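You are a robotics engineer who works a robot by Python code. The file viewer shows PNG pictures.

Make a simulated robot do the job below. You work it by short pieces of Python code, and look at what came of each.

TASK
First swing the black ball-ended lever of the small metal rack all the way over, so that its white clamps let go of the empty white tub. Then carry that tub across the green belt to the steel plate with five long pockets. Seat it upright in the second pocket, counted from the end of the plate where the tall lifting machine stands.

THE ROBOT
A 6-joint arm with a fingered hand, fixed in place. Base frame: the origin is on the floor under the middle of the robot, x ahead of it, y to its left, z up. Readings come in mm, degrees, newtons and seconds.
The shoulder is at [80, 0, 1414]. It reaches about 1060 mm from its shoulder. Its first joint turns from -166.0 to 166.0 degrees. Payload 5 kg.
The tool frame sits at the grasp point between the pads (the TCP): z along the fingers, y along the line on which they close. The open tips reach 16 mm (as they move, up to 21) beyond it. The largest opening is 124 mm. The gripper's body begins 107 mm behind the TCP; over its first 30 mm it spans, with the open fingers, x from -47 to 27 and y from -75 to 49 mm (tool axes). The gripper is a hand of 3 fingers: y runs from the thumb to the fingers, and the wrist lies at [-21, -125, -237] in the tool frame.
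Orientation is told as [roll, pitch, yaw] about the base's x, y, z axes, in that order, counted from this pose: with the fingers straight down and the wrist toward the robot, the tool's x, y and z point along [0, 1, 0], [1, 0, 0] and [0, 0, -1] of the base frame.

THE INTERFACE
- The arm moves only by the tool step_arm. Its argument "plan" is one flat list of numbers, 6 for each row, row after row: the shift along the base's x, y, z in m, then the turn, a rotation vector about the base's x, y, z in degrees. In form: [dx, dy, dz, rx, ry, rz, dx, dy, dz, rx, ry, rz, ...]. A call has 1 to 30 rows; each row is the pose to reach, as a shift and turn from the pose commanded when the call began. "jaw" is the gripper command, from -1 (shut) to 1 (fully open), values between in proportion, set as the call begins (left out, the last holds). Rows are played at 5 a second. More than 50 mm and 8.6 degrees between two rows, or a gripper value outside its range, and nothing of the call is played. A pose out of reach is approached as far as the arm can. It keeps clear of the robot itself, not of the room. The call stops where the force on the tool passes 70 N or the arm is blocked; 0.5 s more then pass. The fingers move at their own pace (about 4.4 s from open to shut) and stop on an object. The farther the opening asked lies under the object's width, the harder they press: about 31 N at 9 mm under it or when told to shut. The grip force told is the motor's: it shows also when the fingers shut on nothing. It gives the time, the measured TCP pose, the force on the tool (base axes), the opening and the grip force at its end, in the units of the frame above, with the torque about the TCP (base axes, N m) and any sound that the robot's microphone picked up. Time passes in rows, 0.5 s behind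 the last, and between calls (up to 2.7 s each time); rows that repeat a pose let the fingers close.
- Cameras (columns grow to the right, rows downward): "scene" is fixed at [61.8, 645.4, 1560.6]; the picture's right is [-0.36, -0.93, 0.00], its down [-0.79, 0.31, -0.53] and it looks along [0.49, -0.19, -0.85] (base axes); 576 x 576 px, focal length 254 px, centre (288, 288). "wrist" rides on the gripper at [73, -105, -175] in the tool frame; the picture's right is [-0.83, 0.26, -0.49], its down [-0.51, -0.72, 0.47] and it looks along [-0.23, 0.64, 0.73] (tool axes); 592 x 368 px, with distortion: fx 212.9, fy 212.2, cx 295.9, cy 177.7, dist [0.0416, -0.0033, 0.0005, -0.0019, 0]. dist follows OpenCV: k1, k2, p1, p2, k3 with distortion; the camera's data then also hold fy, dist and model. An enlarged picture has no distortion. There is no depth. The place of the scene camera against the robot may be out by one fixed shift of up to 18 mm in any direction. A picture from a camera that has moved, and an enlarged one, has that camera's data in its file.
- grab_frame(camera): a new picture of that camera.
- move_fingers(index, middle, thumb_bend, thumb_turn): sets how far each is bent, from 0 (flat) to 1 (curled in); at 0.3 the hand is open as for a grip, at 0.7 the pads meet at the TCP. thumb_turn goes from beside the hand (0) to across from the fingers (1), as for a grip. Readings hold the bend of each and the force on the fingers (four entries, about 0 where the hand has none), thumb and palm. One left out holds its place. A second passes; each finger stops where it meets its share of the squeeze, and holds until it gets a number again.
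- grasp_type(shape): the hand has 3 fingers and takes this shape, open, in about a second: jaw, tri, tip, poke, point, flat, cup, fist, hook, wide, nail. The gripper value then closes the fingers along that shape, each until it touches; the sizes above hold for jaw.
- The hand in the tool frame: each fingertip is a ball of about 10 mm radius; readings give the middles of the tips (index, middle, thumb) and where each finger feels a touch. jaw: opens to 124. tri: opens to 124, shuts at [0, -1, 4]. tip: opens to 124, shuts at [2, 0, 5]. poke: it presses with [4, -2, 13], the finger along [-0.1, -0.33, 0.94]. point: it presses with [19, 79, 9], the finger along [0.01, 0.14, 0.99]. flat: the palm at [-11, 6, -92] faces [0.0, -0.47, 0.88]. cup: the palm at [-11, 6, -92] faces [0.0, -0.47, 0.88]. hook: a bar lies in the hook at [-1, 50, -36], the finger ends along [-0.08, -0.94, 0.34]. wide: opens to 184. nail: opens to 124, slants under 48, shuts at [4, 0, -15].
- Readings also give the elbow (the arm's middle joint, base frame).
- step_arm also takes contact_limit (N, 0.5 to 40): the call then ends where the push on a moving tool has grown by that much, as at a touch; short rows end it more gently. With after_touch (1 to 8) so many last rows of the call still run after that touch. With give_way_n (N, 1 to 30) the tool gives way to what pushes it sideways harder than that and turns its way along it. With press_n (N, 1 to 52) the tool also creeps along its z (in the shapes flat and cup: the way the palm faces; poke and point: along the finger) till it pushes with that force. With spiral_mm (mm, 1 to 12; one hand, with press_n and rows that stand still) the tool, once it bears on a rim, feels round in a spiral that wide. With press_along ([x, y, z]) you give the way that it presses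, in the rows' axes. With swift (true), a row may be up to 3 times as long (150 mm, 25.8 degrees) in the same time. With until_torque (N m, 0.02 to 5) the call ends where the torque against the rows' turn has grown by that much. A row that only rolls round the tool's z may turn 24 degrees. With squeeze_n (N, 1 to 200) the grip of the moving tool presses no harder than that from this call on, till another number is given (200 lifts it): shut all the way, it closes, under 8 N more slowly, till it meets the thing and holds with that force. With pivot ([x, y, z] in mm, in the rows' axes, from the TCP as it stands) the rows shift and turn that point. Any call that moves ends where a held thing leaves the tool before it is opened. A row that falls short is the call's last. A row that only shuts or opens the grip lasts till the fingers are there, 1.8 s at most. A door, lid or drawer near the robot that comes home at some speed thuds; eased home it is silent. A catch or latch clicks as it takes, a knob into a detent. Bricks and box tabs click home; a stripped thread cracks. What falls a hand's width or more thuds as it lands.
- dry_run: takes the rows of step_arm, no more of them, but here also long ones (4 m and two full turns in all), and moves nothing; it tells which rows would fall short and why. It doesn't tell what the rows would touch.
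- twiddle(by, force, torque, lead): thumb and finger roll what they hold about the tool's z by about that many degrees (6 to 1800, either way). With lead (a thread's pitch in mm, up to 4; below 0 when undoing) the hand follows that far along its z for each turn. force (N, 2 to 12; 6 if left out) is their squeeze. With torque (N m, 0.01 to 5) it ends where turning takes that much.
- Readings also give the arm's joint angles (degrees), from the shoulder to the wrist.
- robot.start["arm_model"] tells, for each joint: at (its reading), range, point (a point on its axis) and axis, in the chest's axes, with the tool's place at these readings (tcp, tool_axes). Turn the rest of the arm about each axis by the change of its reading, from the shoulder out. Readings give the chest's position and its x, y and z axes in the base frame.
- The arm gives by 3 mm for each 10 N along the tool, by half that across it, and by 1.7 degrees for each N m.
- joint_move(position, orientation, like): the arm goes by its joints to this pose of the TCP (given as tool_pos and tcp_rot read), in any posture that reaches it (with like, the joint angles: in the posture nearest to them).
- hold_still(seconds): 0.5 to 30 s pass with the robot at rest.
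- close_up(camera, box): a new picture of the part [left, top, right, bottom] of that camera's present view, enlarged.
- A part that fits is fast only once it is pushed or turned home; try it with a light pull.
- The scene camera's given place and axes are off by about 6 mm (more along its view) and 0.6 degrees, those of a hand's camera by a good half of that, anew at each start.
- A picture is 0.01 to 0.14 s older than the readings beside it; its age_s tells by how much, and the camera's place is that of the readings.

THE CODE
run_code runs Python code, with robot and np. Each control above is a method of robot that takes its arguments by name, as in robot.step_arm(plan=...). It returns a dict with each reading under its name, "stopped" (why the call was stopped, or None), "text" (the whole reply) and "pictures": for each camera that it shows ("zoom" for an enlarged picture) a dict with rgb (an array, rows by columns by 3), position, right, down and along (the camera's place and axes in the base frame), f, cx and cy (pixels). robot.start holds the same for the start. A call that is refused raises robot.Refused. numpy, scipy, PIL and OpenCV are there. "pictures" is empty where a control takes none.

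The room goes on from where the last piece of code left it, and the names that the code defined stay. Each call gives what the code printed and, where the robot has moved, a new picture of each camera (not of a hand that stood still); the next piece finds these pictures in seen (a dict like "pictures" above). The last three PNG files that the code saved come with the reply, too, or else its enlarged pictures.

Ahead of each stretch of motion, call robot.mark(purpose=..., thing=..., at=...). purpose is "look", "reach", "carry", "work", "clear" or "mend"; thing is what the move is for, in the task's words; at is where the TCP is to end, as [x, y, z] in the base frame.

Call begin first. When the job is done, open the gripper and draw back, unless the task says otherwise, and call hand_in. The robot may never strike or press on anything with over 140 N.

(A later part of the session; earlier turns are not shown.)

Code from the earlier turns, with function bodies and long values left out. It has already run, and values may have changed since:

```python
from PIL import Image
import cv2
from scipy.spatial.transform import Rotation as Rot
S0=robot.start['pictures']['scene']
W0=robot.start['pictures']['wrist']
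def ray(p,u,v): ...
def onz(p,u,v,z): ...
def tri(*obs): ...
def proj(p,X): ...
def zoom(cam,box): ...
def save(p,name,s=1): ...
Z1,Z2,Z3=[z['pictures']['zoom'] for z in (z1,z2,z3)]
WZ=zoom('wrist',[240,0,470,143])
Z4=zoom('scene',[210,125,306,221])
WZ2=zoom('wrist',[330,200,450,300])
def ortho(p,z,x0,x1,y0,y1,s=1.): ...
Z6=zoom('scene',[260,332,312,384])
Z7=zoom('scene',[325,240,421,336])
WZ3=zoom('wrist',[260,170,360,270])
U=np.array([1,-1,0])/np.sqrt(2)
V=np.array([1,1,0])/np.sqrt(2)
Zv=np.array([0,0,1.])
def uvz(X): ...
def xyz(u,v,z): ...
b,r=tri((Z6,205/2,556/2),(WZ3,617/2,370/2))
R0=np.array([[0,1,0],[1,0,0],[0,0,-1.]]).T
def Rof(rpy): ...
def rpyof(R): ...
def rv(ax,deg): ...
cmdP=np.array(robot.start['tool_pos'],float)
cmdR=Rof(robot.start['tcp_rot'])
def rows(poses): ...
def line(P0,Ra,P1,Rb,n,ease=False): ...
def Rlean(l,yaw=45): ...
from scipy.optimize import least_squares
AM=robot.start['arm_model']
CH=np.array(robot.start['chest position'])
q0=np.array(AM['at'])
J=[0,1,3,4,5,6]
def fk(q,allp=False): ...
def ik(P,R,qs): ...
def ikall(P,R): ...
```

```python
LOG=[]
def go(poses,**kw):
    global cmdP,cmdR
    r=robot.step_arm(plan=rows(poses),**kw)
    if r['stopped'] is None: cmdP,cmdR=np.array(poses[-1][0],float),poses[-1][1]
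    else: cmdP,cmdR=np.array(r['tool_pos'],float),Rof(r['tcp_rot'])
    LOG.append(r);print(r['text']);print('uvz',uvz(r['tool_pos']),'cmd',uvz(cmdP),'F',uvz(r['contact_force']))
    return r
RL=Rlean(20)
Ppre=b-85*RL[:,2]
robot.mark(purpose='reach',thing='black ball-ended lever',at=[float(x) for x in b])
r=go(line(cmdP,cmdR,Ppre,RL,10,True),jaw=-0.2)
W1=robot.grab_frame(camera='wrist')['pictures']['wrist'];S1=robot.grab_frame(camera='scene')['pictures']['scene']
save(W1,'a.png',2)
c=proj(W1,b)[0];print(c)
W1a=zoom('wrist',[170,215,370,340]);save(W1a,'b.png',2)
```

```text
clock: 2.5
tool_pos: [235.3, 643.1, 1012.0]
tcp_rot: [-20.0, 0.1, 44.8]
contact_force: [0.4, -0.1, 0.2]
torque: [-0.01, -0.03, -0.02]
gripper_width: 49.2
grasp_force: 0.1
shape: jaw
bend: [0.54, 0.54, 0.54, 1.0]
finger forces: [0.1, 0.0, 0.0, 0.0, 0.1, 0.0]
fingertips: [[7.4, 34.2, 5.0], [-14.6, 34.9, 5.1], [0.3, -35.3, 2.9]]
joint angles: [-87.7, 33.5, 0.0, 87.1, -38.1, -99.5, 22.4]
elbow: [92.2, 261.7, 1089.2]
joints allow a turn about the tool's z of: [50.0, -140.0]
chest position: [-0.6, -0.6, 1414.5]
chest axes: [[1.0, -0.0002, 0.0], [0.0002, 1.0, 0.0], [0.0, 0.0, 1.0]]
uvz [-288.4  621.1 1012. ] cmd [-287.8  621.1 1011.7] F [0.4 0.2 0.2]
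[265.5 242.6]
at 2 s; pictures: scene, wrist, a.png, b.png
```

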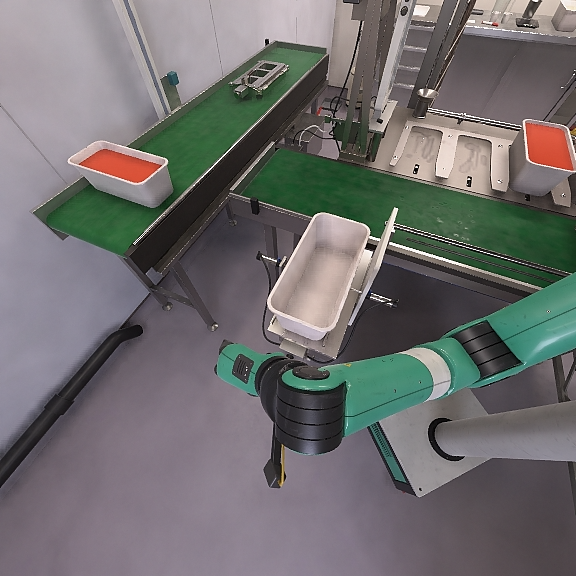

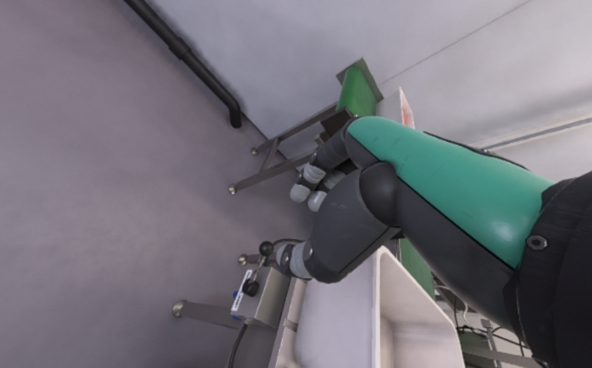

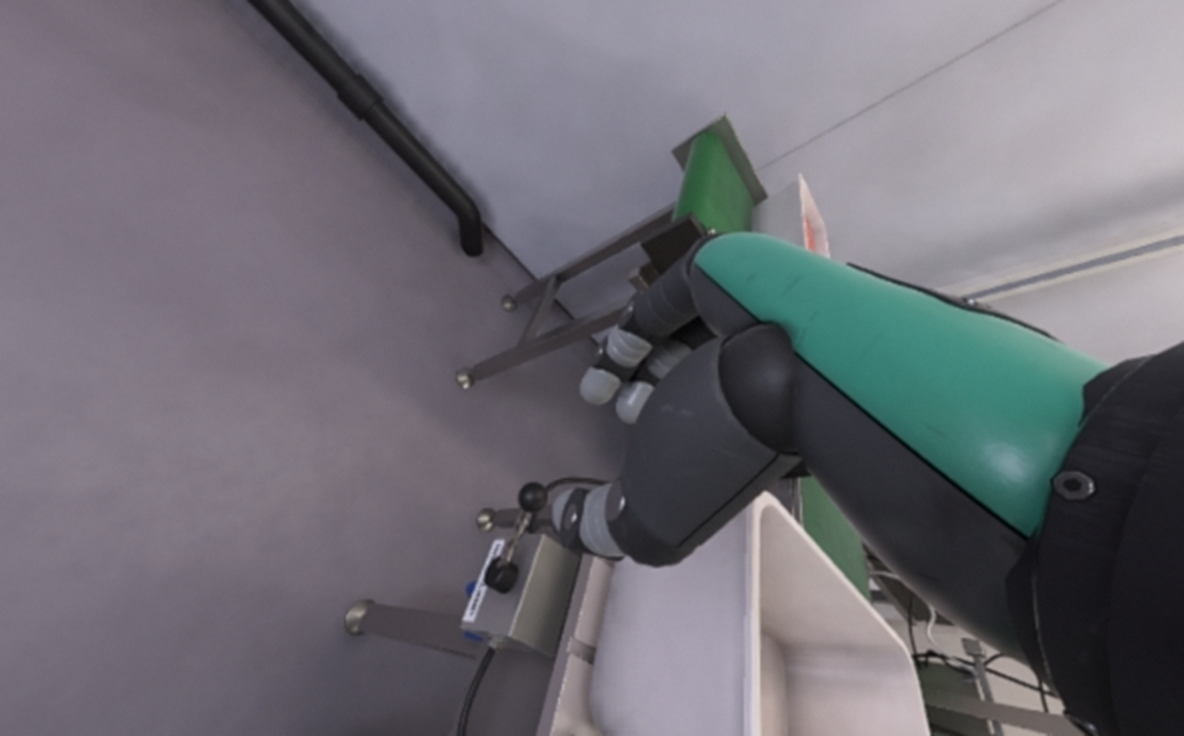

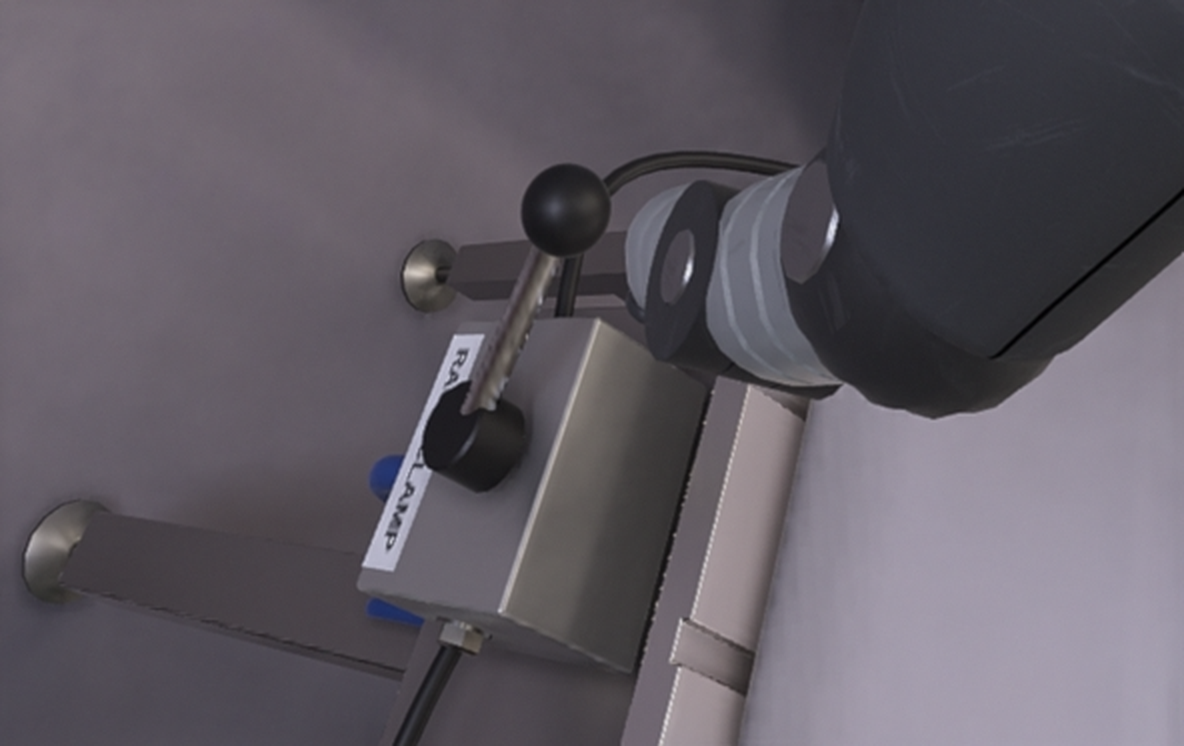

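```python
W1b=zoom('wrist',[300,230,520,368]);save(W1b,'a.png',2)
W1c=zoom('wrist',[200,100,360,200]);save(W1c,'b.png',2)
Z8=zoom('scene',[110,220,230,340]);save(Z8,'c.png',2)
```

```text
at 2 s; pictures: a.png, b.png, c.png
```

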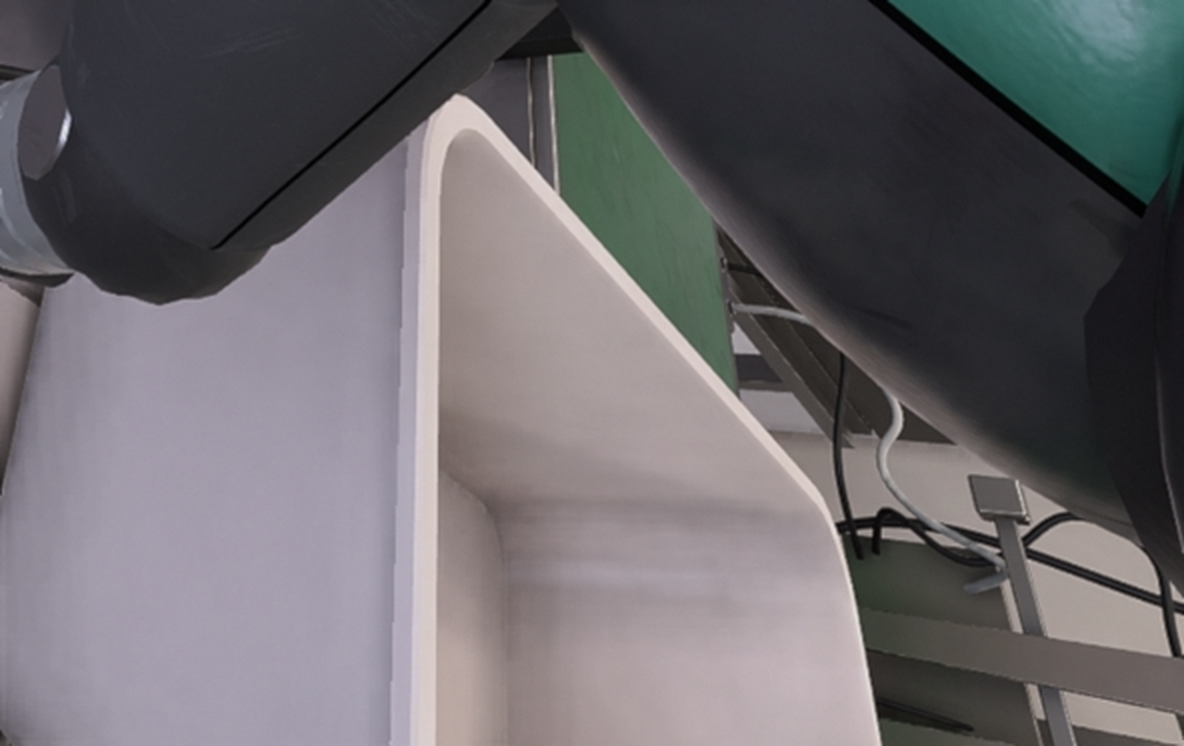

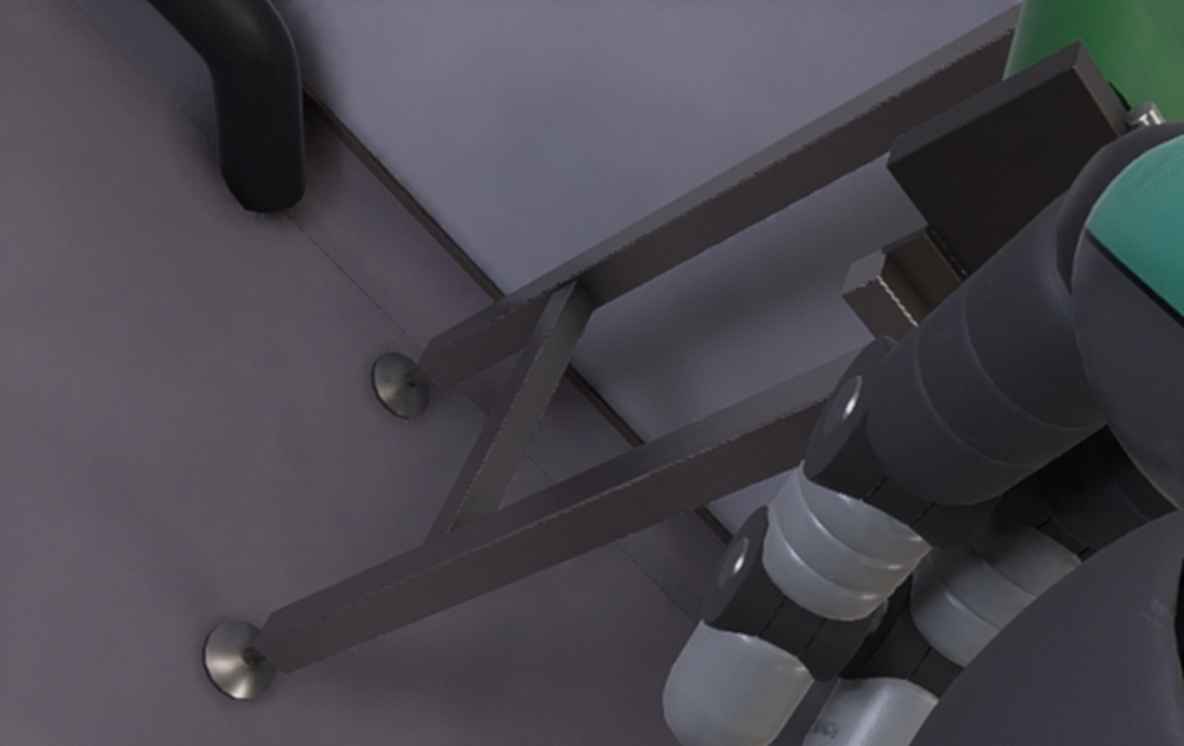

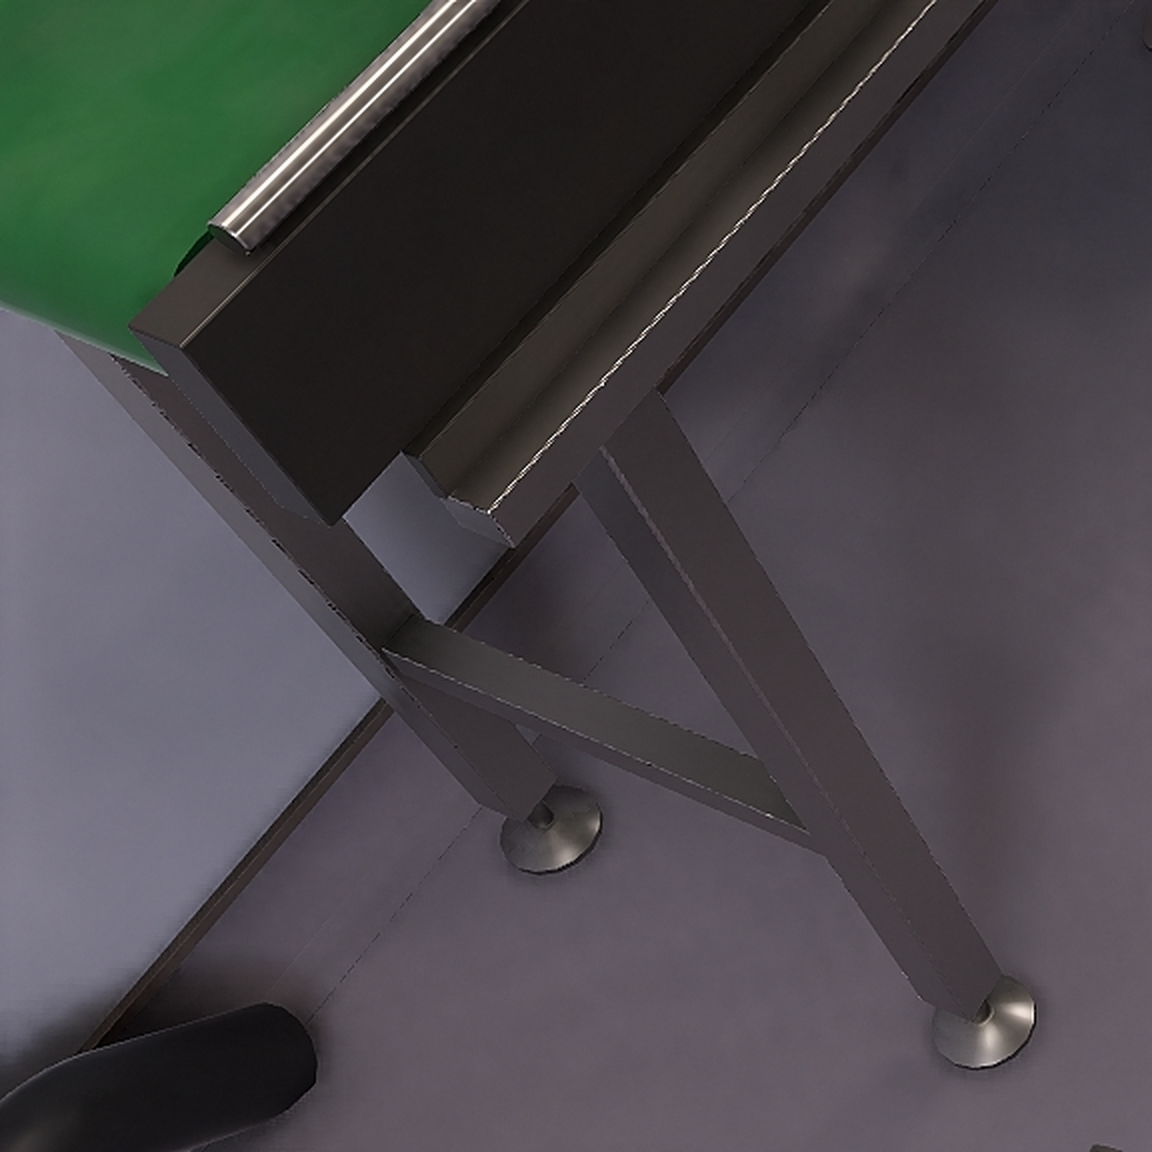

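```python
def h(p,u,v,s=1): return (p,u/2,v/2,s)
OBS={
'ball':[h(Z6,205,556),h(WZ3,617,370,3),h(W1a,566,209)],
'boxL':[h(Z6,432,347),h(W1a,597,320)],
'boxR':[h(Z6,945,573),h(W1a,502,611)],
'labTL':[h(Z6,465,486),h(W1a,484,335)],
'labBR':[h(Z6,892,706),h(W1a,363,567)],
'hub':[h(Z6,628,648,2),h(W1a,450,428,2)],
'rackc':[(Z2,545,412,1),h(WZ2,418,550)],
'footA':[h(Z8,984,1021),h(W0,463,346,2),h(W1c,239,660)],
'footB':[h(Z8,551,828),h(W0,429,262,2),h(W1c,400,385)],
'cvT':[h(Z8,182,349),h(WZ,132,301),h(W1c,1075,68)],
'cvB':[h(Z8,333,527),h(WZ,77,429),h(W1c,887,167)],
'cvC':[h(Z8,491,512),h(WZ,123,486),h(W1c,878,277)],
'beltN':[(Z4,119,387,2),h(WZ,620,492)],
'beltF':[(Z4,372,99,2),h(WZ,830,519)],
'rfoot1':[h(WZ3,338,661,2),h(W1a,72,551,3)],
'bfoot':[h(WZ3,388,269),h(W1a,432,275,2)],
'scr1':[h(S0,721,749,2),h(W0,620,622,2)],
'scr2':[h(S0,867,687,2),h(W0,756,685,2)],
}
ZK={'footA':4,'footB':4,'rfoot1':4,'bfoot':4}
def isscene(p): return np.linalg.norm(np.array(p['position'])-S0['position'])<1
CAL=np.zeros(12)
def cor(p,c=None):
    c=CAL if c is None else c
    c=c[:6] if isscene(p) else c[6:12]
    M=np.c_[p['right'],p['down'],p['along']];q=dict(p)
    q['position']=np.array(p['position'])+M@c[:3];M=M@Rot.from_rotvec(np.radians(c[3:])).as_matrix()
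    q['right'],q['down'],q['along']=M.T;return q
def ba(extra=None):
    global CAL,PT
    names=list(OBS);X0=np.array([tri(*[o[:3] for o in OBS[n]])[0] for n in names])
    def f(x,det=False):
        res=[x[:12]/np.array([9,9,10,.5,.5,.5,2.5,2.5,3,.3,.3,.3])];d={}
        for i,n in enumerate(names):
            X=x[12+3*i:15+3*i];d[n]=[]
            for p,u,v,s in OBS[n]:
                e=(proj(cor(p,x),X)[0]-[u,v])/p['f']/(0.0015*s);res.append(e);d[n].append(round(float(np.linalg.norm(e)),1))
            if n in ZK: res.append([(X[2]-ZK[n])/4])
        return d if det else np.concatenate(res)
    s=least_squares(f,np.r_[CAL,X0.ravel()],loss='soft_l1',x_scale='jac');CAL=s.x[:12];d=f(s.x,True)
    PT={n:s.x[12+3*i:15+3*i] for i,n in enumerate(names)}
    print(np.round(CAL,2).tolist())
    for n in names: print(n,uvz(PT[n]),d[n])
ba()
for z in (1040,1050,1060,1070):
    print(z,'scene',[uvz(onz(cor(Z1),u,v,z)) for u,v in [(160,215),(190,424),(360,290),(330,87)]])
    print('   wrist',[uvz(onz(cor(W1b),u/2,v/2,z)) for u,v in [(560,192),(780,445),(417,400),(412,700),(868,680)]])
```

```text
[3.34, -12.45, 17.83, 0.21, -0.12, -0.25, -0.74, 0.26, -1.41, 0.05, 0.13, 0.14]
ball [-232.7  628.3  902.6] [0.4, 0.7, 0.1]
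boxL [-192.1  619.3  878.3] [0.0, 0.0]
boxR [-193.1  551.3  880.2] [0.4, 0.1]
labTL [-194.3  614.7  835.6] [0.1, 0.1]
labBR [-194.8  554.6  823.5] [0.1, 0.0]
hub [-211.4  584.   860.5] [0.1, 0.1]
rackc [-172.4  471.6  918. ] [0.0, 0.0]
footA [  21.1 1229.3    4.4] [0.2, 0.7, 0.3]
footB [  20.3 1593.9    3.4] [0.5, 1.3, 0.1]
cvT [-116.7 1202.8  893.7] [0.4, 0.3, 0.3]
cvB [-116.7 1201.2  787.2] [0.3, 0.3, 0.2]
cvC [ -76.  1175.   760.1] [0.8, 1.0, 0.5]
beltN [ 291.5 1055.1  916.6] [0.3, 0.1]
beltF [ 662.6 1054.4  920.1] [0.2, 0.1]
rfoot1 [103.5 583.1   3.9] [0.4, 0.4]
bfoot [306.2 898.1   3.9] [0.3, 0.6]
scr1 [ 19.9 307.  294.8] [0.2, 0.1]
scr2 [329.8   0.8 282.2] [0.1, 0.1]
1040 scene [array([ -12.6,  668.1, 1040. ]), array([-171.3,  576. , 1040. ]), array([ -17.5,  500.9, 1040. ]), array([ 183.8,  587.5, 1040. ])]
   wrist [array([ -92.8,  666.7, 1040. ]), array([ 109.5,  668.3, 1040. ]), array([-176.2,  587.8, 1040. ]), array([-175.6,  541.7, 1040. ]), array([ 185.6,  617.4, 1040. ])]
1050 scene [array([ -20. ,  664.9, 1050. ]), array([-175.6,  574.6, 1050. ]), array([ -24.8,  501. , 1050. ]), array([ 172.6,  585.9, 1050. ])]
   wrist [array([-122.1,  653.1, 1050. ]), array([  62. ,  654.6, 1050. ]), array([-198. ,  581.3, 1050. ]), array([-197.4,  539.4, 1050. ]), array([ 131.2,  608.3, 1050. ])]
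1060 scene [array([ -27.4,  661.7, 1060. ]), array([-180. ,  573.2, 1060. ]), array([ -32.1,  501. , 1060. ]), array([ 161.3,  584.3, 1060. ])]
   wrist [array([-151.4,  639.5, 1060. ]), array([  14.5,  640.8, 1060. ]), array([-219.8,  574.8, 1060. ]), array([-219.3,  537. , 1060. ]), array([  76.9,  599.1, 1060. ])]
1070 scene [array([ -34.9,  658.5, 1070. ]), array([-184.3,  571.8, 1070. ]), array([ -39.5,  501.1, 1070. ]), array([ 150. ,  582.7, 1070. ])]
   wrist [array([-180.7,  625.9, 1070. ]), array([ -33. ,  627.1, 1070. ]), array([-241.5,  568.3, 1070. ]), array([-241.1,  534.7, 1070. ]), array([  22.5,  589.9, 1070. ])]
at 2 s; pictures: none, as the robot has not moved
```

```python
Z9=zoom('scene',[370,370,510,510]);save(Z9,'a.png',2)
def crop(p,box,s,name,pts=None,gain=1):
    a=np.clip(np.asarray(p['rgb']).astype(float)*gain,0,255).astype(np.uint8)
    im=np.array(Image.fromarray(a).crop(box).resize((int((box[2]-box[0])*s),int((box[3]-box[1])*s)),Image.BICUBIC))
    if pts is not None:
        for u,v in pts: cv2.circle(im,(int((u-box[0])*s),int((v-box[1])*s)),1,(255,0,0),-1)
    Image.fromarray(im).save(name)
def sph(p,X,r):
    d=X-p['position'];d/=np.linalg.norm(d);a=np.cross(d,Zv);a/=np.linalg.norm(a);c=np.cross(d,a)
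    return proj(p,[X+r*(a*np.cos(t)+c*np.sin(t)) for t in np.linspace(0,2*np.pi,40)])
crop(WZ3,(270,150,350,230),10,'b.png',sph(cor(WZ3),PT['ball'],11),2)
crop(S0,(335,330,455,410),9,'c.png')
print('d',88/2/W1a['f']*((PT['ball']-cor(W1a)['position'])@W1a['along']),190/2/Z6['f']*((PT['ball']-cor(Z6)['position'])@Z6['along']))
X,e=tri(h(WZ3,617,370)[:3],h(W1a,566,209)[:3]);print(uvz(X),e)
```

```text
d 21.412259392738367 22.086792713999046
[-235.5  627.   905.8] [0.6, 0.6]
at 2 s; pictures: a.png, b.png, c.png
```

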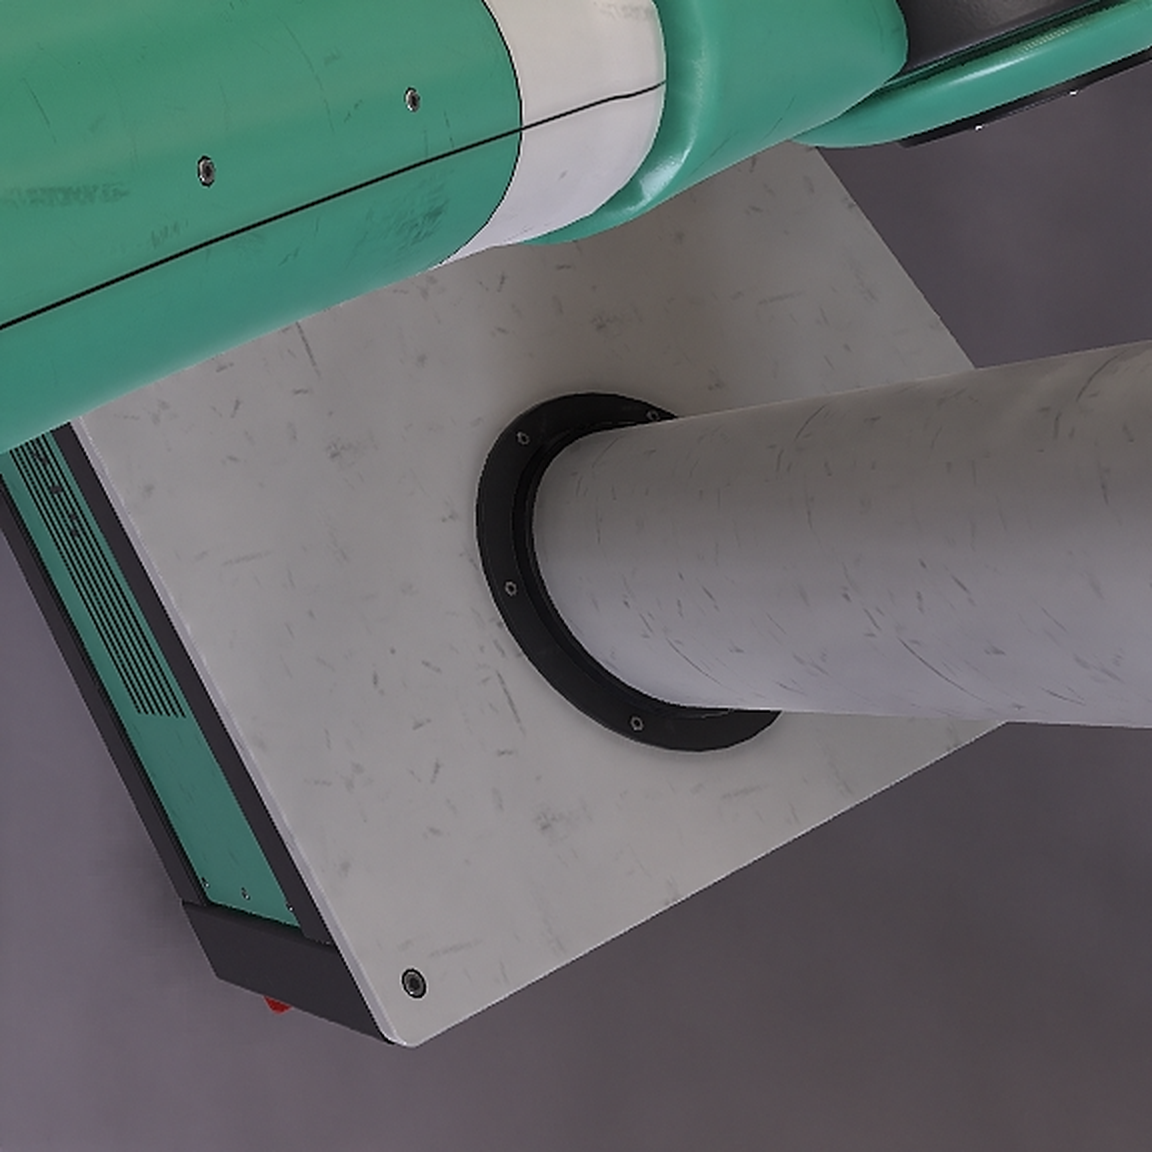

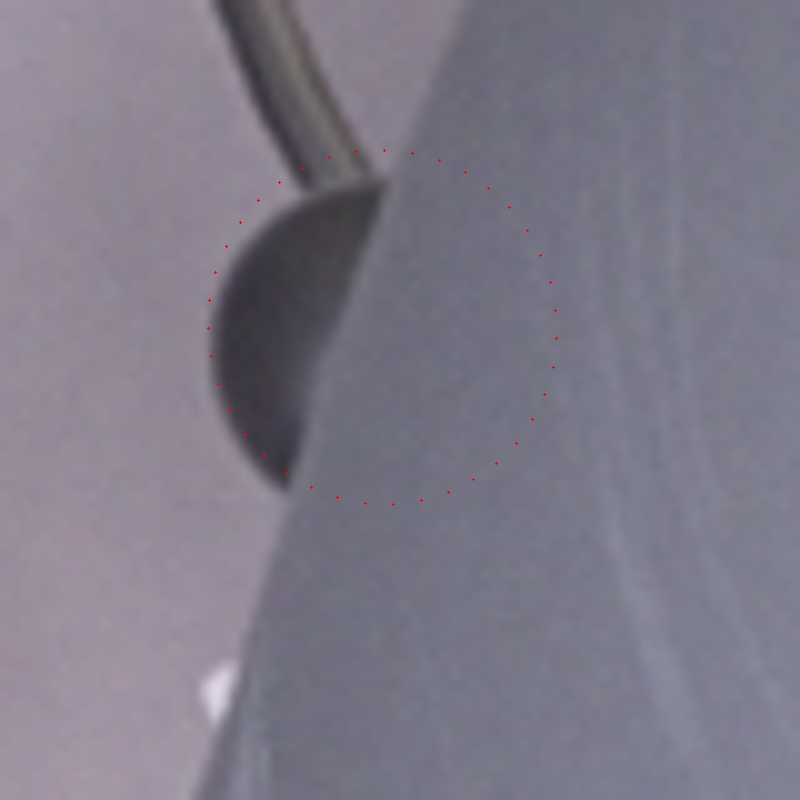

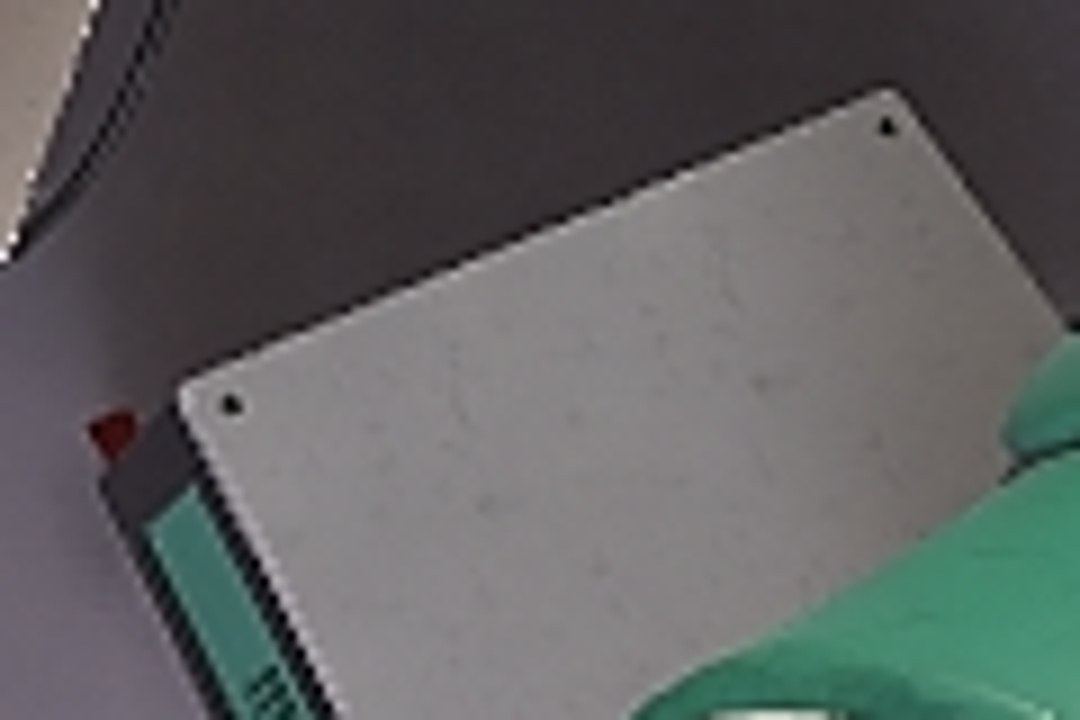

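```python
OBS['ball'][1]=(WZ3,308.3,185.2,1)
OBS['scr1']=[(S0,335+232/9,330+404/9,1),h(W0,620,622,2)]
OBS['scr2']=[(S0,335+887/9,330+126/9,1),h(W0,756,685,2)]
SAME=[('boxL','boxR',[2],.7),('cvT','cvB',[0,1],1),('beltN','beltF',[2],1.5)]
def ba():
    global CAL,PT
    names=list(OBS);X0=np.array([tri(*[(cor(o[0]),o[1],o[2]) for o in OBS[n]])[0] for n in names])
    def f(x,det=False):
        res=[x[:12]/np.array([9,9,10,.5,.5,.5,2.5,2.5,3,.3,.3,.3])];d={};P={};cc={}
        for i,n in enumerate(names):
            X=x[12+3*i:15+3*i];d[n]=[];P[n]=X
            for p,u,v,s in OBS[n]:
                if id(p) not in cc: cc[id(p)]=cor(p,x)
                e=(proj(cc[id(p)],X)[0]-[u,v])/p['f']/(0.0015*s);res.append(e);d[n].append(round(float(np.linalg.norm(e)),1))
            if n in ZK: res.append([(X[2]-ZK[n])/4])
        e=(P['scr1']*[1,-1,1]-P['scr2'])/1.5;res.append(e)
        e2=(proj(cor(Z9,x),P['scr1']*[-1,1,1])[0]-[413.5/2,983/2])/Z9['f']/.0015;res.append(e2)
        d['base']=(e,e2)
        for a,b_,ix,s in SAME: res.append((P[a]-P[b_])[ix]/s)
        return d if det else np.concatenate(res)
    s=least_squares(f,np.r_[CAL,X0.ravel()],loss='soft_l1',f_scale=2,x_scale='jac');CAL=s.x[:12];d=f(s.x,True)
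    PT={n:s.x[12+3*i:15+3*i] for i,n in enumerate(names)}
    print(np.round(CAL,2).tolist(),d['base'])
    for n in names: print(n,uvz(PT[n]),d[n])
ba()
print(PT['scr1'],PT['scr2'])
print('d',88/2/W1a['f']*((PT['ball']-cor(W1a)['position'])@W1a['along']),190/2/Z6['f']*((PT['ball']-cor(Z6)['position'])@Z6['along']))
```

```text
[3.7, -8.85, 19.93, 0.38, -0.21, -0.23, -0.78, -0.23, -1.43, 0.06, 0.19, 0.09] (array([-0.2,  0. , -0. ]), array([ 0.3, -0.2]))
ball [-234.9  627.4  905.8] [0.7, 0.8, 0.2]
boxL [-194.7  618.6  881.9] [0.4, 0.2]
boxR [-194.4  551.6  882. ] [0.5, 0.3]
labTL [-196.2  614.4  838.5] [0.2, 0.1]
labBR [-196.6  554.8  826.6] [0.0, 0.0]
hub [-213.2  583.9  863.4] [0.2, 0.1]
rackc [-175.1  472.7  921.7] [0.2, 0.2]
footA [  22.2 1230.9    4.4] [0.4, 1.0, 0.2]
footB [  21.3 1596.1    3.2] [0.6, 1.3, 0.1]
cvT [-118.6 1199.5  896.1] [0.5, 0.5, 0.5]
cvB [-118.3 1199.2  789.3] [0.1, 0.6, 0.2]
cvC [ -77.8 1172.7  762.7] [0.8, 1.1, 0.6]
beltN [ 283.6 1050.9  921.6] [0.3, 0.2]
beltF [ 660.7 1054.3  921.7] [0.4, 0.3]
rfoot1 [105.2 583.6   4. ] [0.4, 0.4]
bfoot [308.2 898.7   4. ] [0.3, 0.6]
scr1 [ 13.9 310.5 308.2] [0.6, 0.1]
scr2 [310.8  14.1 308.2] [0.3, 0.4]
[229.4 209.8 308.2] [ 229.8 -209.8  308.2]
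d 21.1694896426796 21.882865317881468
at 2 s; pictures: none, as the robot has not moved
```

```python
ball=xyz(-234,627.7,905)
off=RL@np.array([-3,1.5,4.])
Pg=ball-off
robot.mark(purpose='reach',thing='black ball-ended lever',at=[float(x) for x in Pg])
r=go(line(cmdP,cmdR,Pg,RL,7,True))
W2=robot.grab_frame(camera='wrist')['pictures']['wrist']
W2a=zoom('wrist',[220,185,420,310]);save(W2a,'b.png',2);save(W2,'a.png',2)
print(proj(cor(W2a),[ball,PT['hub'],PT['boxR']])*2)
```

```text
clock: 4.3
tool_pos: [274.4, 613.0, 908.5]
tcp_rot: [-20.0, 0.2, 44.7]
contact_force: [-0.3, -0.7, -0.1]
torque: [0.0, 0.0, 0.02]
gripper_width: 49.1
grasp_force: 0.0
shape: jaw
bend: [0.54, 0.54, 0.54, 1.0]
finger forces: [0.0, 0.0, 0.0, 0.0, 0.0, 0.0]
fingertips: [[7.4, 34.2, 5.0], [-14.6, 34.9, 5.1], [0.3, -35.3, 2.9]]
joint angles: [-83.7, 25.1, 0.0, 84.5, -36.1, -88.5, 26.2]
elbow: [105.3, 214.1, 1052.7]
joints allow a turn about the tool's z of: [80.0, -130.0]
chest position: [-0.6, -0.6, 1414.5]
chest axes: [[1.0, -0.0002, 0.0], [0.0002, 1.0, 0.0], [0.0, 0.0, 1.0]]
uvz [-239.4  627.5  908.5] cmd [-238.2  626.2  907.7] F [ 0.3 -0.7 -0.1]
[[469.6 240.8]
 [302.7 546.7]
 [393.  802.1]]
at 4 s; pictures: scene, wrist, b.png, a.png
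```

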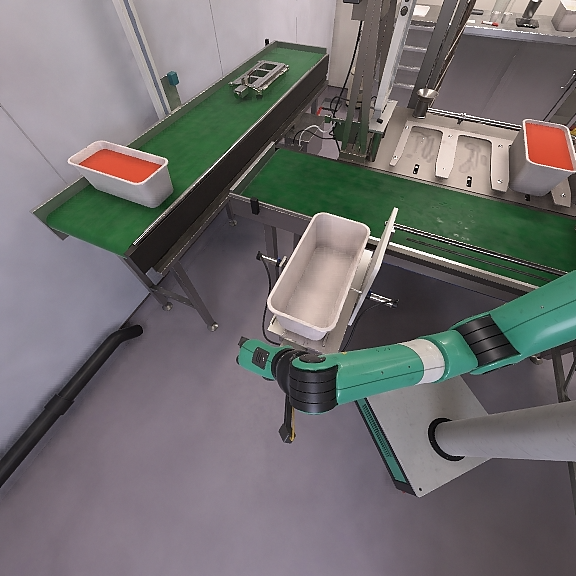

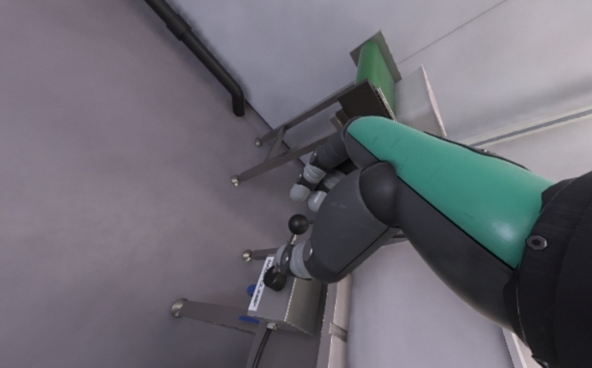

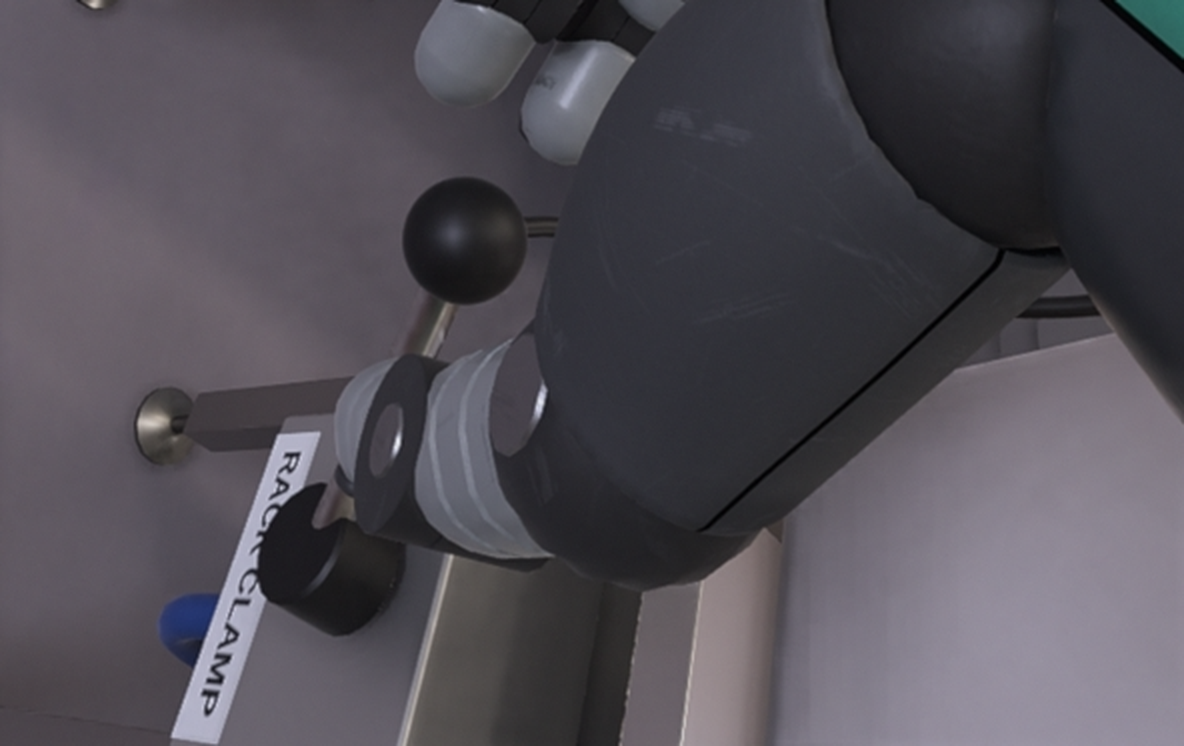

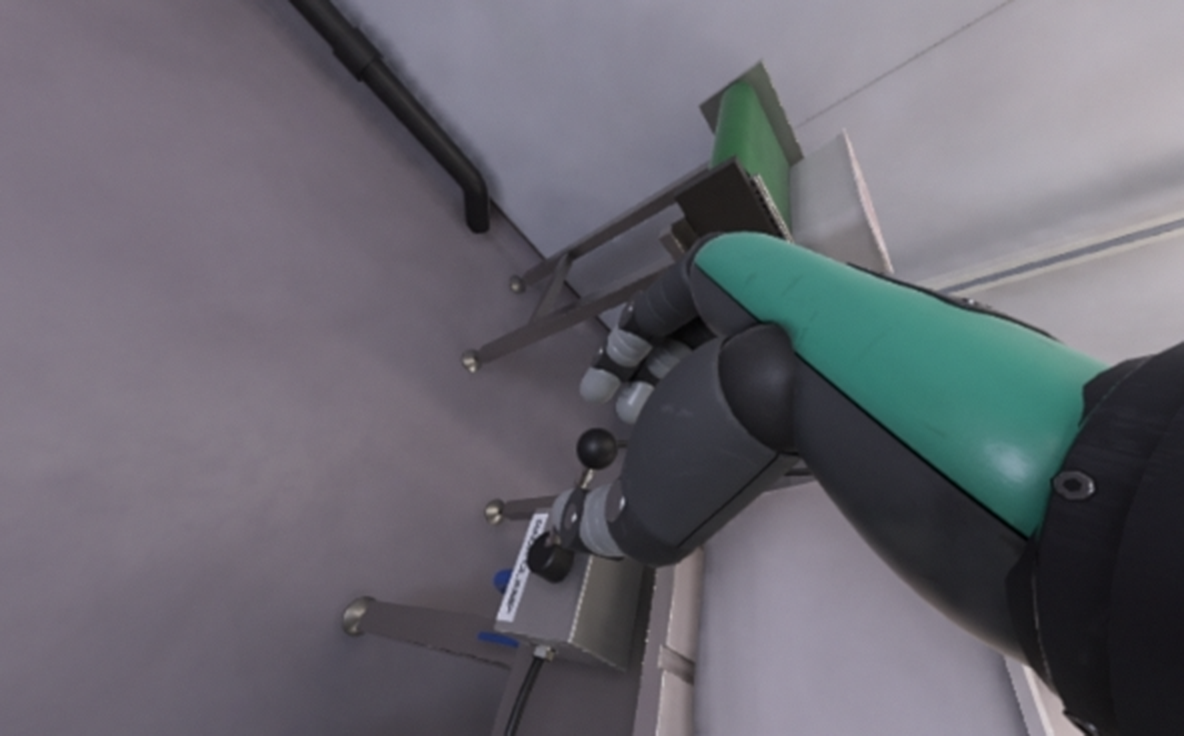

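```python
OBS['ball'].append(h(W2a,465,241));OBS['hub'].append(h(W2a,298,543,2));OBS['labTL'].append(h(W2a,321,432));OBS['labBR'].append(h(W2a,172,738));OBS['bfoot'].append(h(W2a,166,426,2))
OBS['boxR'].append(h(W2,569,641,2))
ba()
Rm=Rof(r['tcp_rot']);print('ball in tool',Rm.T@(PT['ball']-r['tool_pos']))
print('tips px',proj(cor(W2a),[r['tool_pos']+Rm@np.array(t) for t in r['fingertips']])*2)
print('d',123/2/W2a['f']*((PT['ball']-cor(W2a)['position'])@W2a['along']),88/2/W1a['f']*((PT['ball']-cor(W1a)['position'])@W1a['along']))
```

```text
[5.24, -10.65, 20.21, 0.29, -0.31, -0.2, -1.51, 0.16, -1.34, 0.1, 0.16, 0.19] (array([-0.2,  0.1, -0. ]), array([ 0.1, -0.2]))
ball [-233.3  628.3  902. ] [0.7, 1.0, 0.4, 0.1]
boxL [-192.3  619.7  877.2] [0.1, 0.1]
boxR [-192.1  551.7  877.2] [0.4, 0.8, 0.9]
labTL [-194.1  615.4  833.6] [0.1, 0.3, 0.2]
labBR [-194.   555.2  820.1] [0.3, 0.7, 0.4]
hub [-211.3  584.9  858.4] [0.0, 0.6, 0.4]
rackc [-172.9  472.2  917.8] [0.1, 0.0]
footA [  20.7 1231.6    4.1] [0.6, 0.9, 0.1]
footB [  20.  1597.3    3. ] [0.8, 1.0, 0.4]
cvT [-117.3 1202.1  894.5] [0.4, 0.7, 0.5]
cvB [-117.1 1202.   787.3] [0.1, 0.7, 0.3]
cvC [ -76.5 1175.4  760.5] [0.8, 1.3, 0.8]
beltN [ 284.9 1051.7  920.5] [0.4, 0.3]
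beltF [ 661.6 1054.4  920.7] [0.4, 0.3]
rfoot1 [103.  584.5   3.9] [0.3, 0.3]
bfoot [306.6 899.6   4. ] [0.3, 0.3, 0.2]
scr1 [ 14.3 310.8 305.3] [0.6, 0.3]
scr2 [311.   14.4 305.3] [0.5, 0.6]
ball in tool [-3.6  0.9  8.2]
tips px [[469.6  55.9]
 [564.9 109.1]
 [402.7 422.9]]
d 21.494266455781695 21.411431848162394
at 4 s; pictures: none, as the robot has not moved
```

```python
Pg2=cmdP+3*RL[:,2]+1*V
r=go(line(cmdP,RL,Pg2,RL,2)+[(Pg2,RL)]*4,jaw=-0.74)
W3a=zoom('wrist',[220,185,420,310]);save(W3a,'a.png',2)
```

```text
clock: 6.0
tool_pos: [274.4, 612.5, 905.9]
tcp_rot: [-20.0, 0.1, 44.7]
contact_force: [-2.1, -0.8, 0.1]
mean force: [-0.04, -0.4, 0.24]
torque: [0.02, 0.01, 0.0]
gripper_width: 15.3
grasp_force: 2.5
shape: jaw
bend: [0.67, 0.66, 0.65, 1.0]
finger forces: [2.0, 0.4, 0.0, 0.0, 3.7, 0.0]
fingertips: [[9.3, 14.9, 4.5], [-14.6, 15.5, 4.9], [0.0, -19.4, 2.9]]
touch: [[4.4, 9.6, 4.3], [-9.4, 9.3, 5.3], [-1.0, -10.1, 3.9]]
joint angles: [-83.5, 24.9, 0.0, 84.2, -36.1, -88.0, 26.4]
elbow: [104.4, 211.7, 1054.0]
joints allow a turn about the tool's z of: [70.0, -130.0]
chest position: [-0.7, -0.6, 1414.5]
chest axes: [[1.0, -0.0002, 0.0001], [0.0002, 1.0, 0.0], [-0.0001, 0.0, 1.0]]
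uvz [-239.1  627.1  905.9] cmd [-237.2  627.2  904.9] F [-0.9 -2.1  0.1]
at 6 s; pictures: scene, wrist, a.png
```

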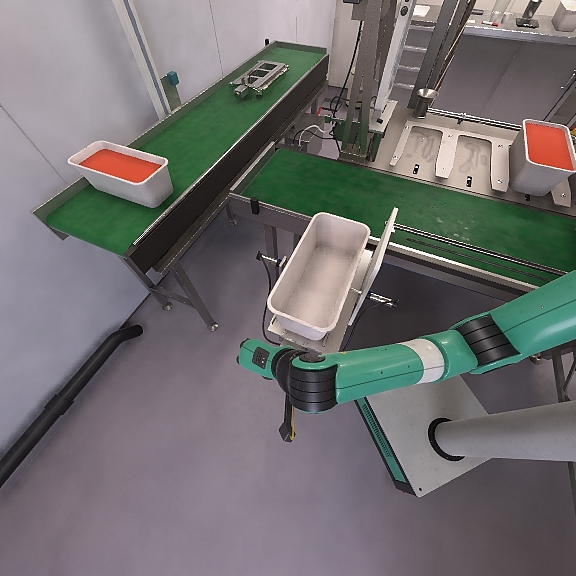

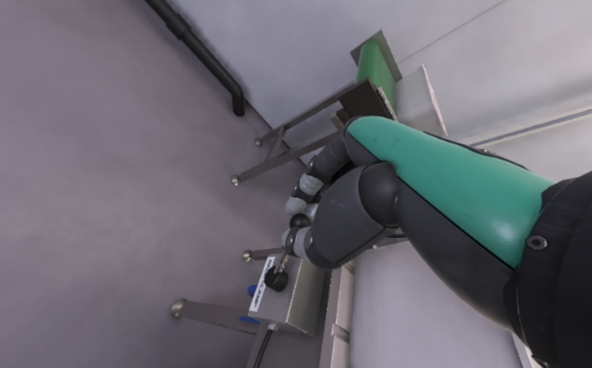

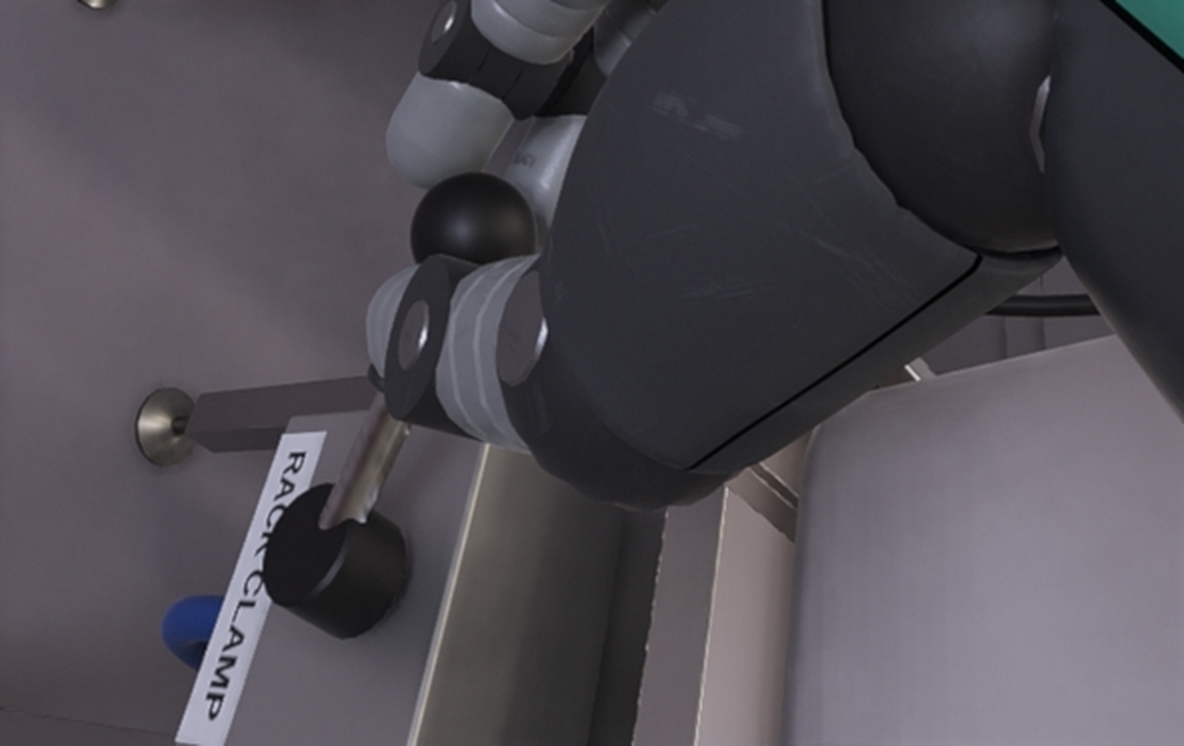

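```python
Rr=61.2;a0=np.radians(45)
C0=cmdP-Rr*(np.sin(a0)*V+np.cos(a0)*Zv)
def arc(a): a=np.radians(a);return C0+Rr*(np.sin(a)*V+np.cos(a)*Zv)
robot.mark(purpose='work',thing='black ball-ended lever',at=[float(x) for x in arc(-47)])
r=go([(arc(a),RL) for a in np.linspace(45,-47,21)[1:]],contact_limit=14)
W4=robot.grab_frame(camera='wrist')['pictures']['wrist']
W4a=zoom('wrist',[200,170,400,295]);save(W4a,'a.png',2)
W4b=zoom('wrist',[330,220,566,368]);save(W4b,'b.png',2)
Z10=zoom('scene',[240,190,420,370]);save(Z10,'c.png',2)
```

```text
clock: 10.4
tool_pos: [213.2, 550.5, 904.8]
tcp_rot: [-20.0, -0.1, 44.7]
contact_force: [1.3, 1.7, 1.7]
torque: [0.02, -0.04, -0.02]
gripper_width: 16.5
grasp_force: 1.0
shape: jaw
bend: [0.65, 0.65, 0.64, 1.0]
finger forces: [2.0, 0.4, 0.0, 0.1, 0.3, 0.0]
fingertips: [[8.9, 16.5, 5.5], [-15.3, 17.1, 4.9], [0.0, -19.4, 2.9]]
touch: [[4.4, 10.3, 5.1], [-8.2, 10.3, 4.9], -]
joint angles: [-89.7, 15.9, 0.0, 97.6, -38.3, -94.9, 28.4]
elbow: [79.1, 150.5, 1026.8]
joints allow a turn about the tool's z of: [50.0, -110.0]
chest position: [-0.6, -0.6, 1414.5]
chest axes: [[1.0, -0.0002, 0.0], [0.0002, 1.0, -0.0001], [0.0, 0.0001, 1.0]]
heard: click
uvz [-238.5  540.   904.8] cmd [-237.2  539.2  903.4] F [-0.3  2.1  1.7]
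at 10 s; pictures: scene, wrist, a.png, b.png, c.png
```

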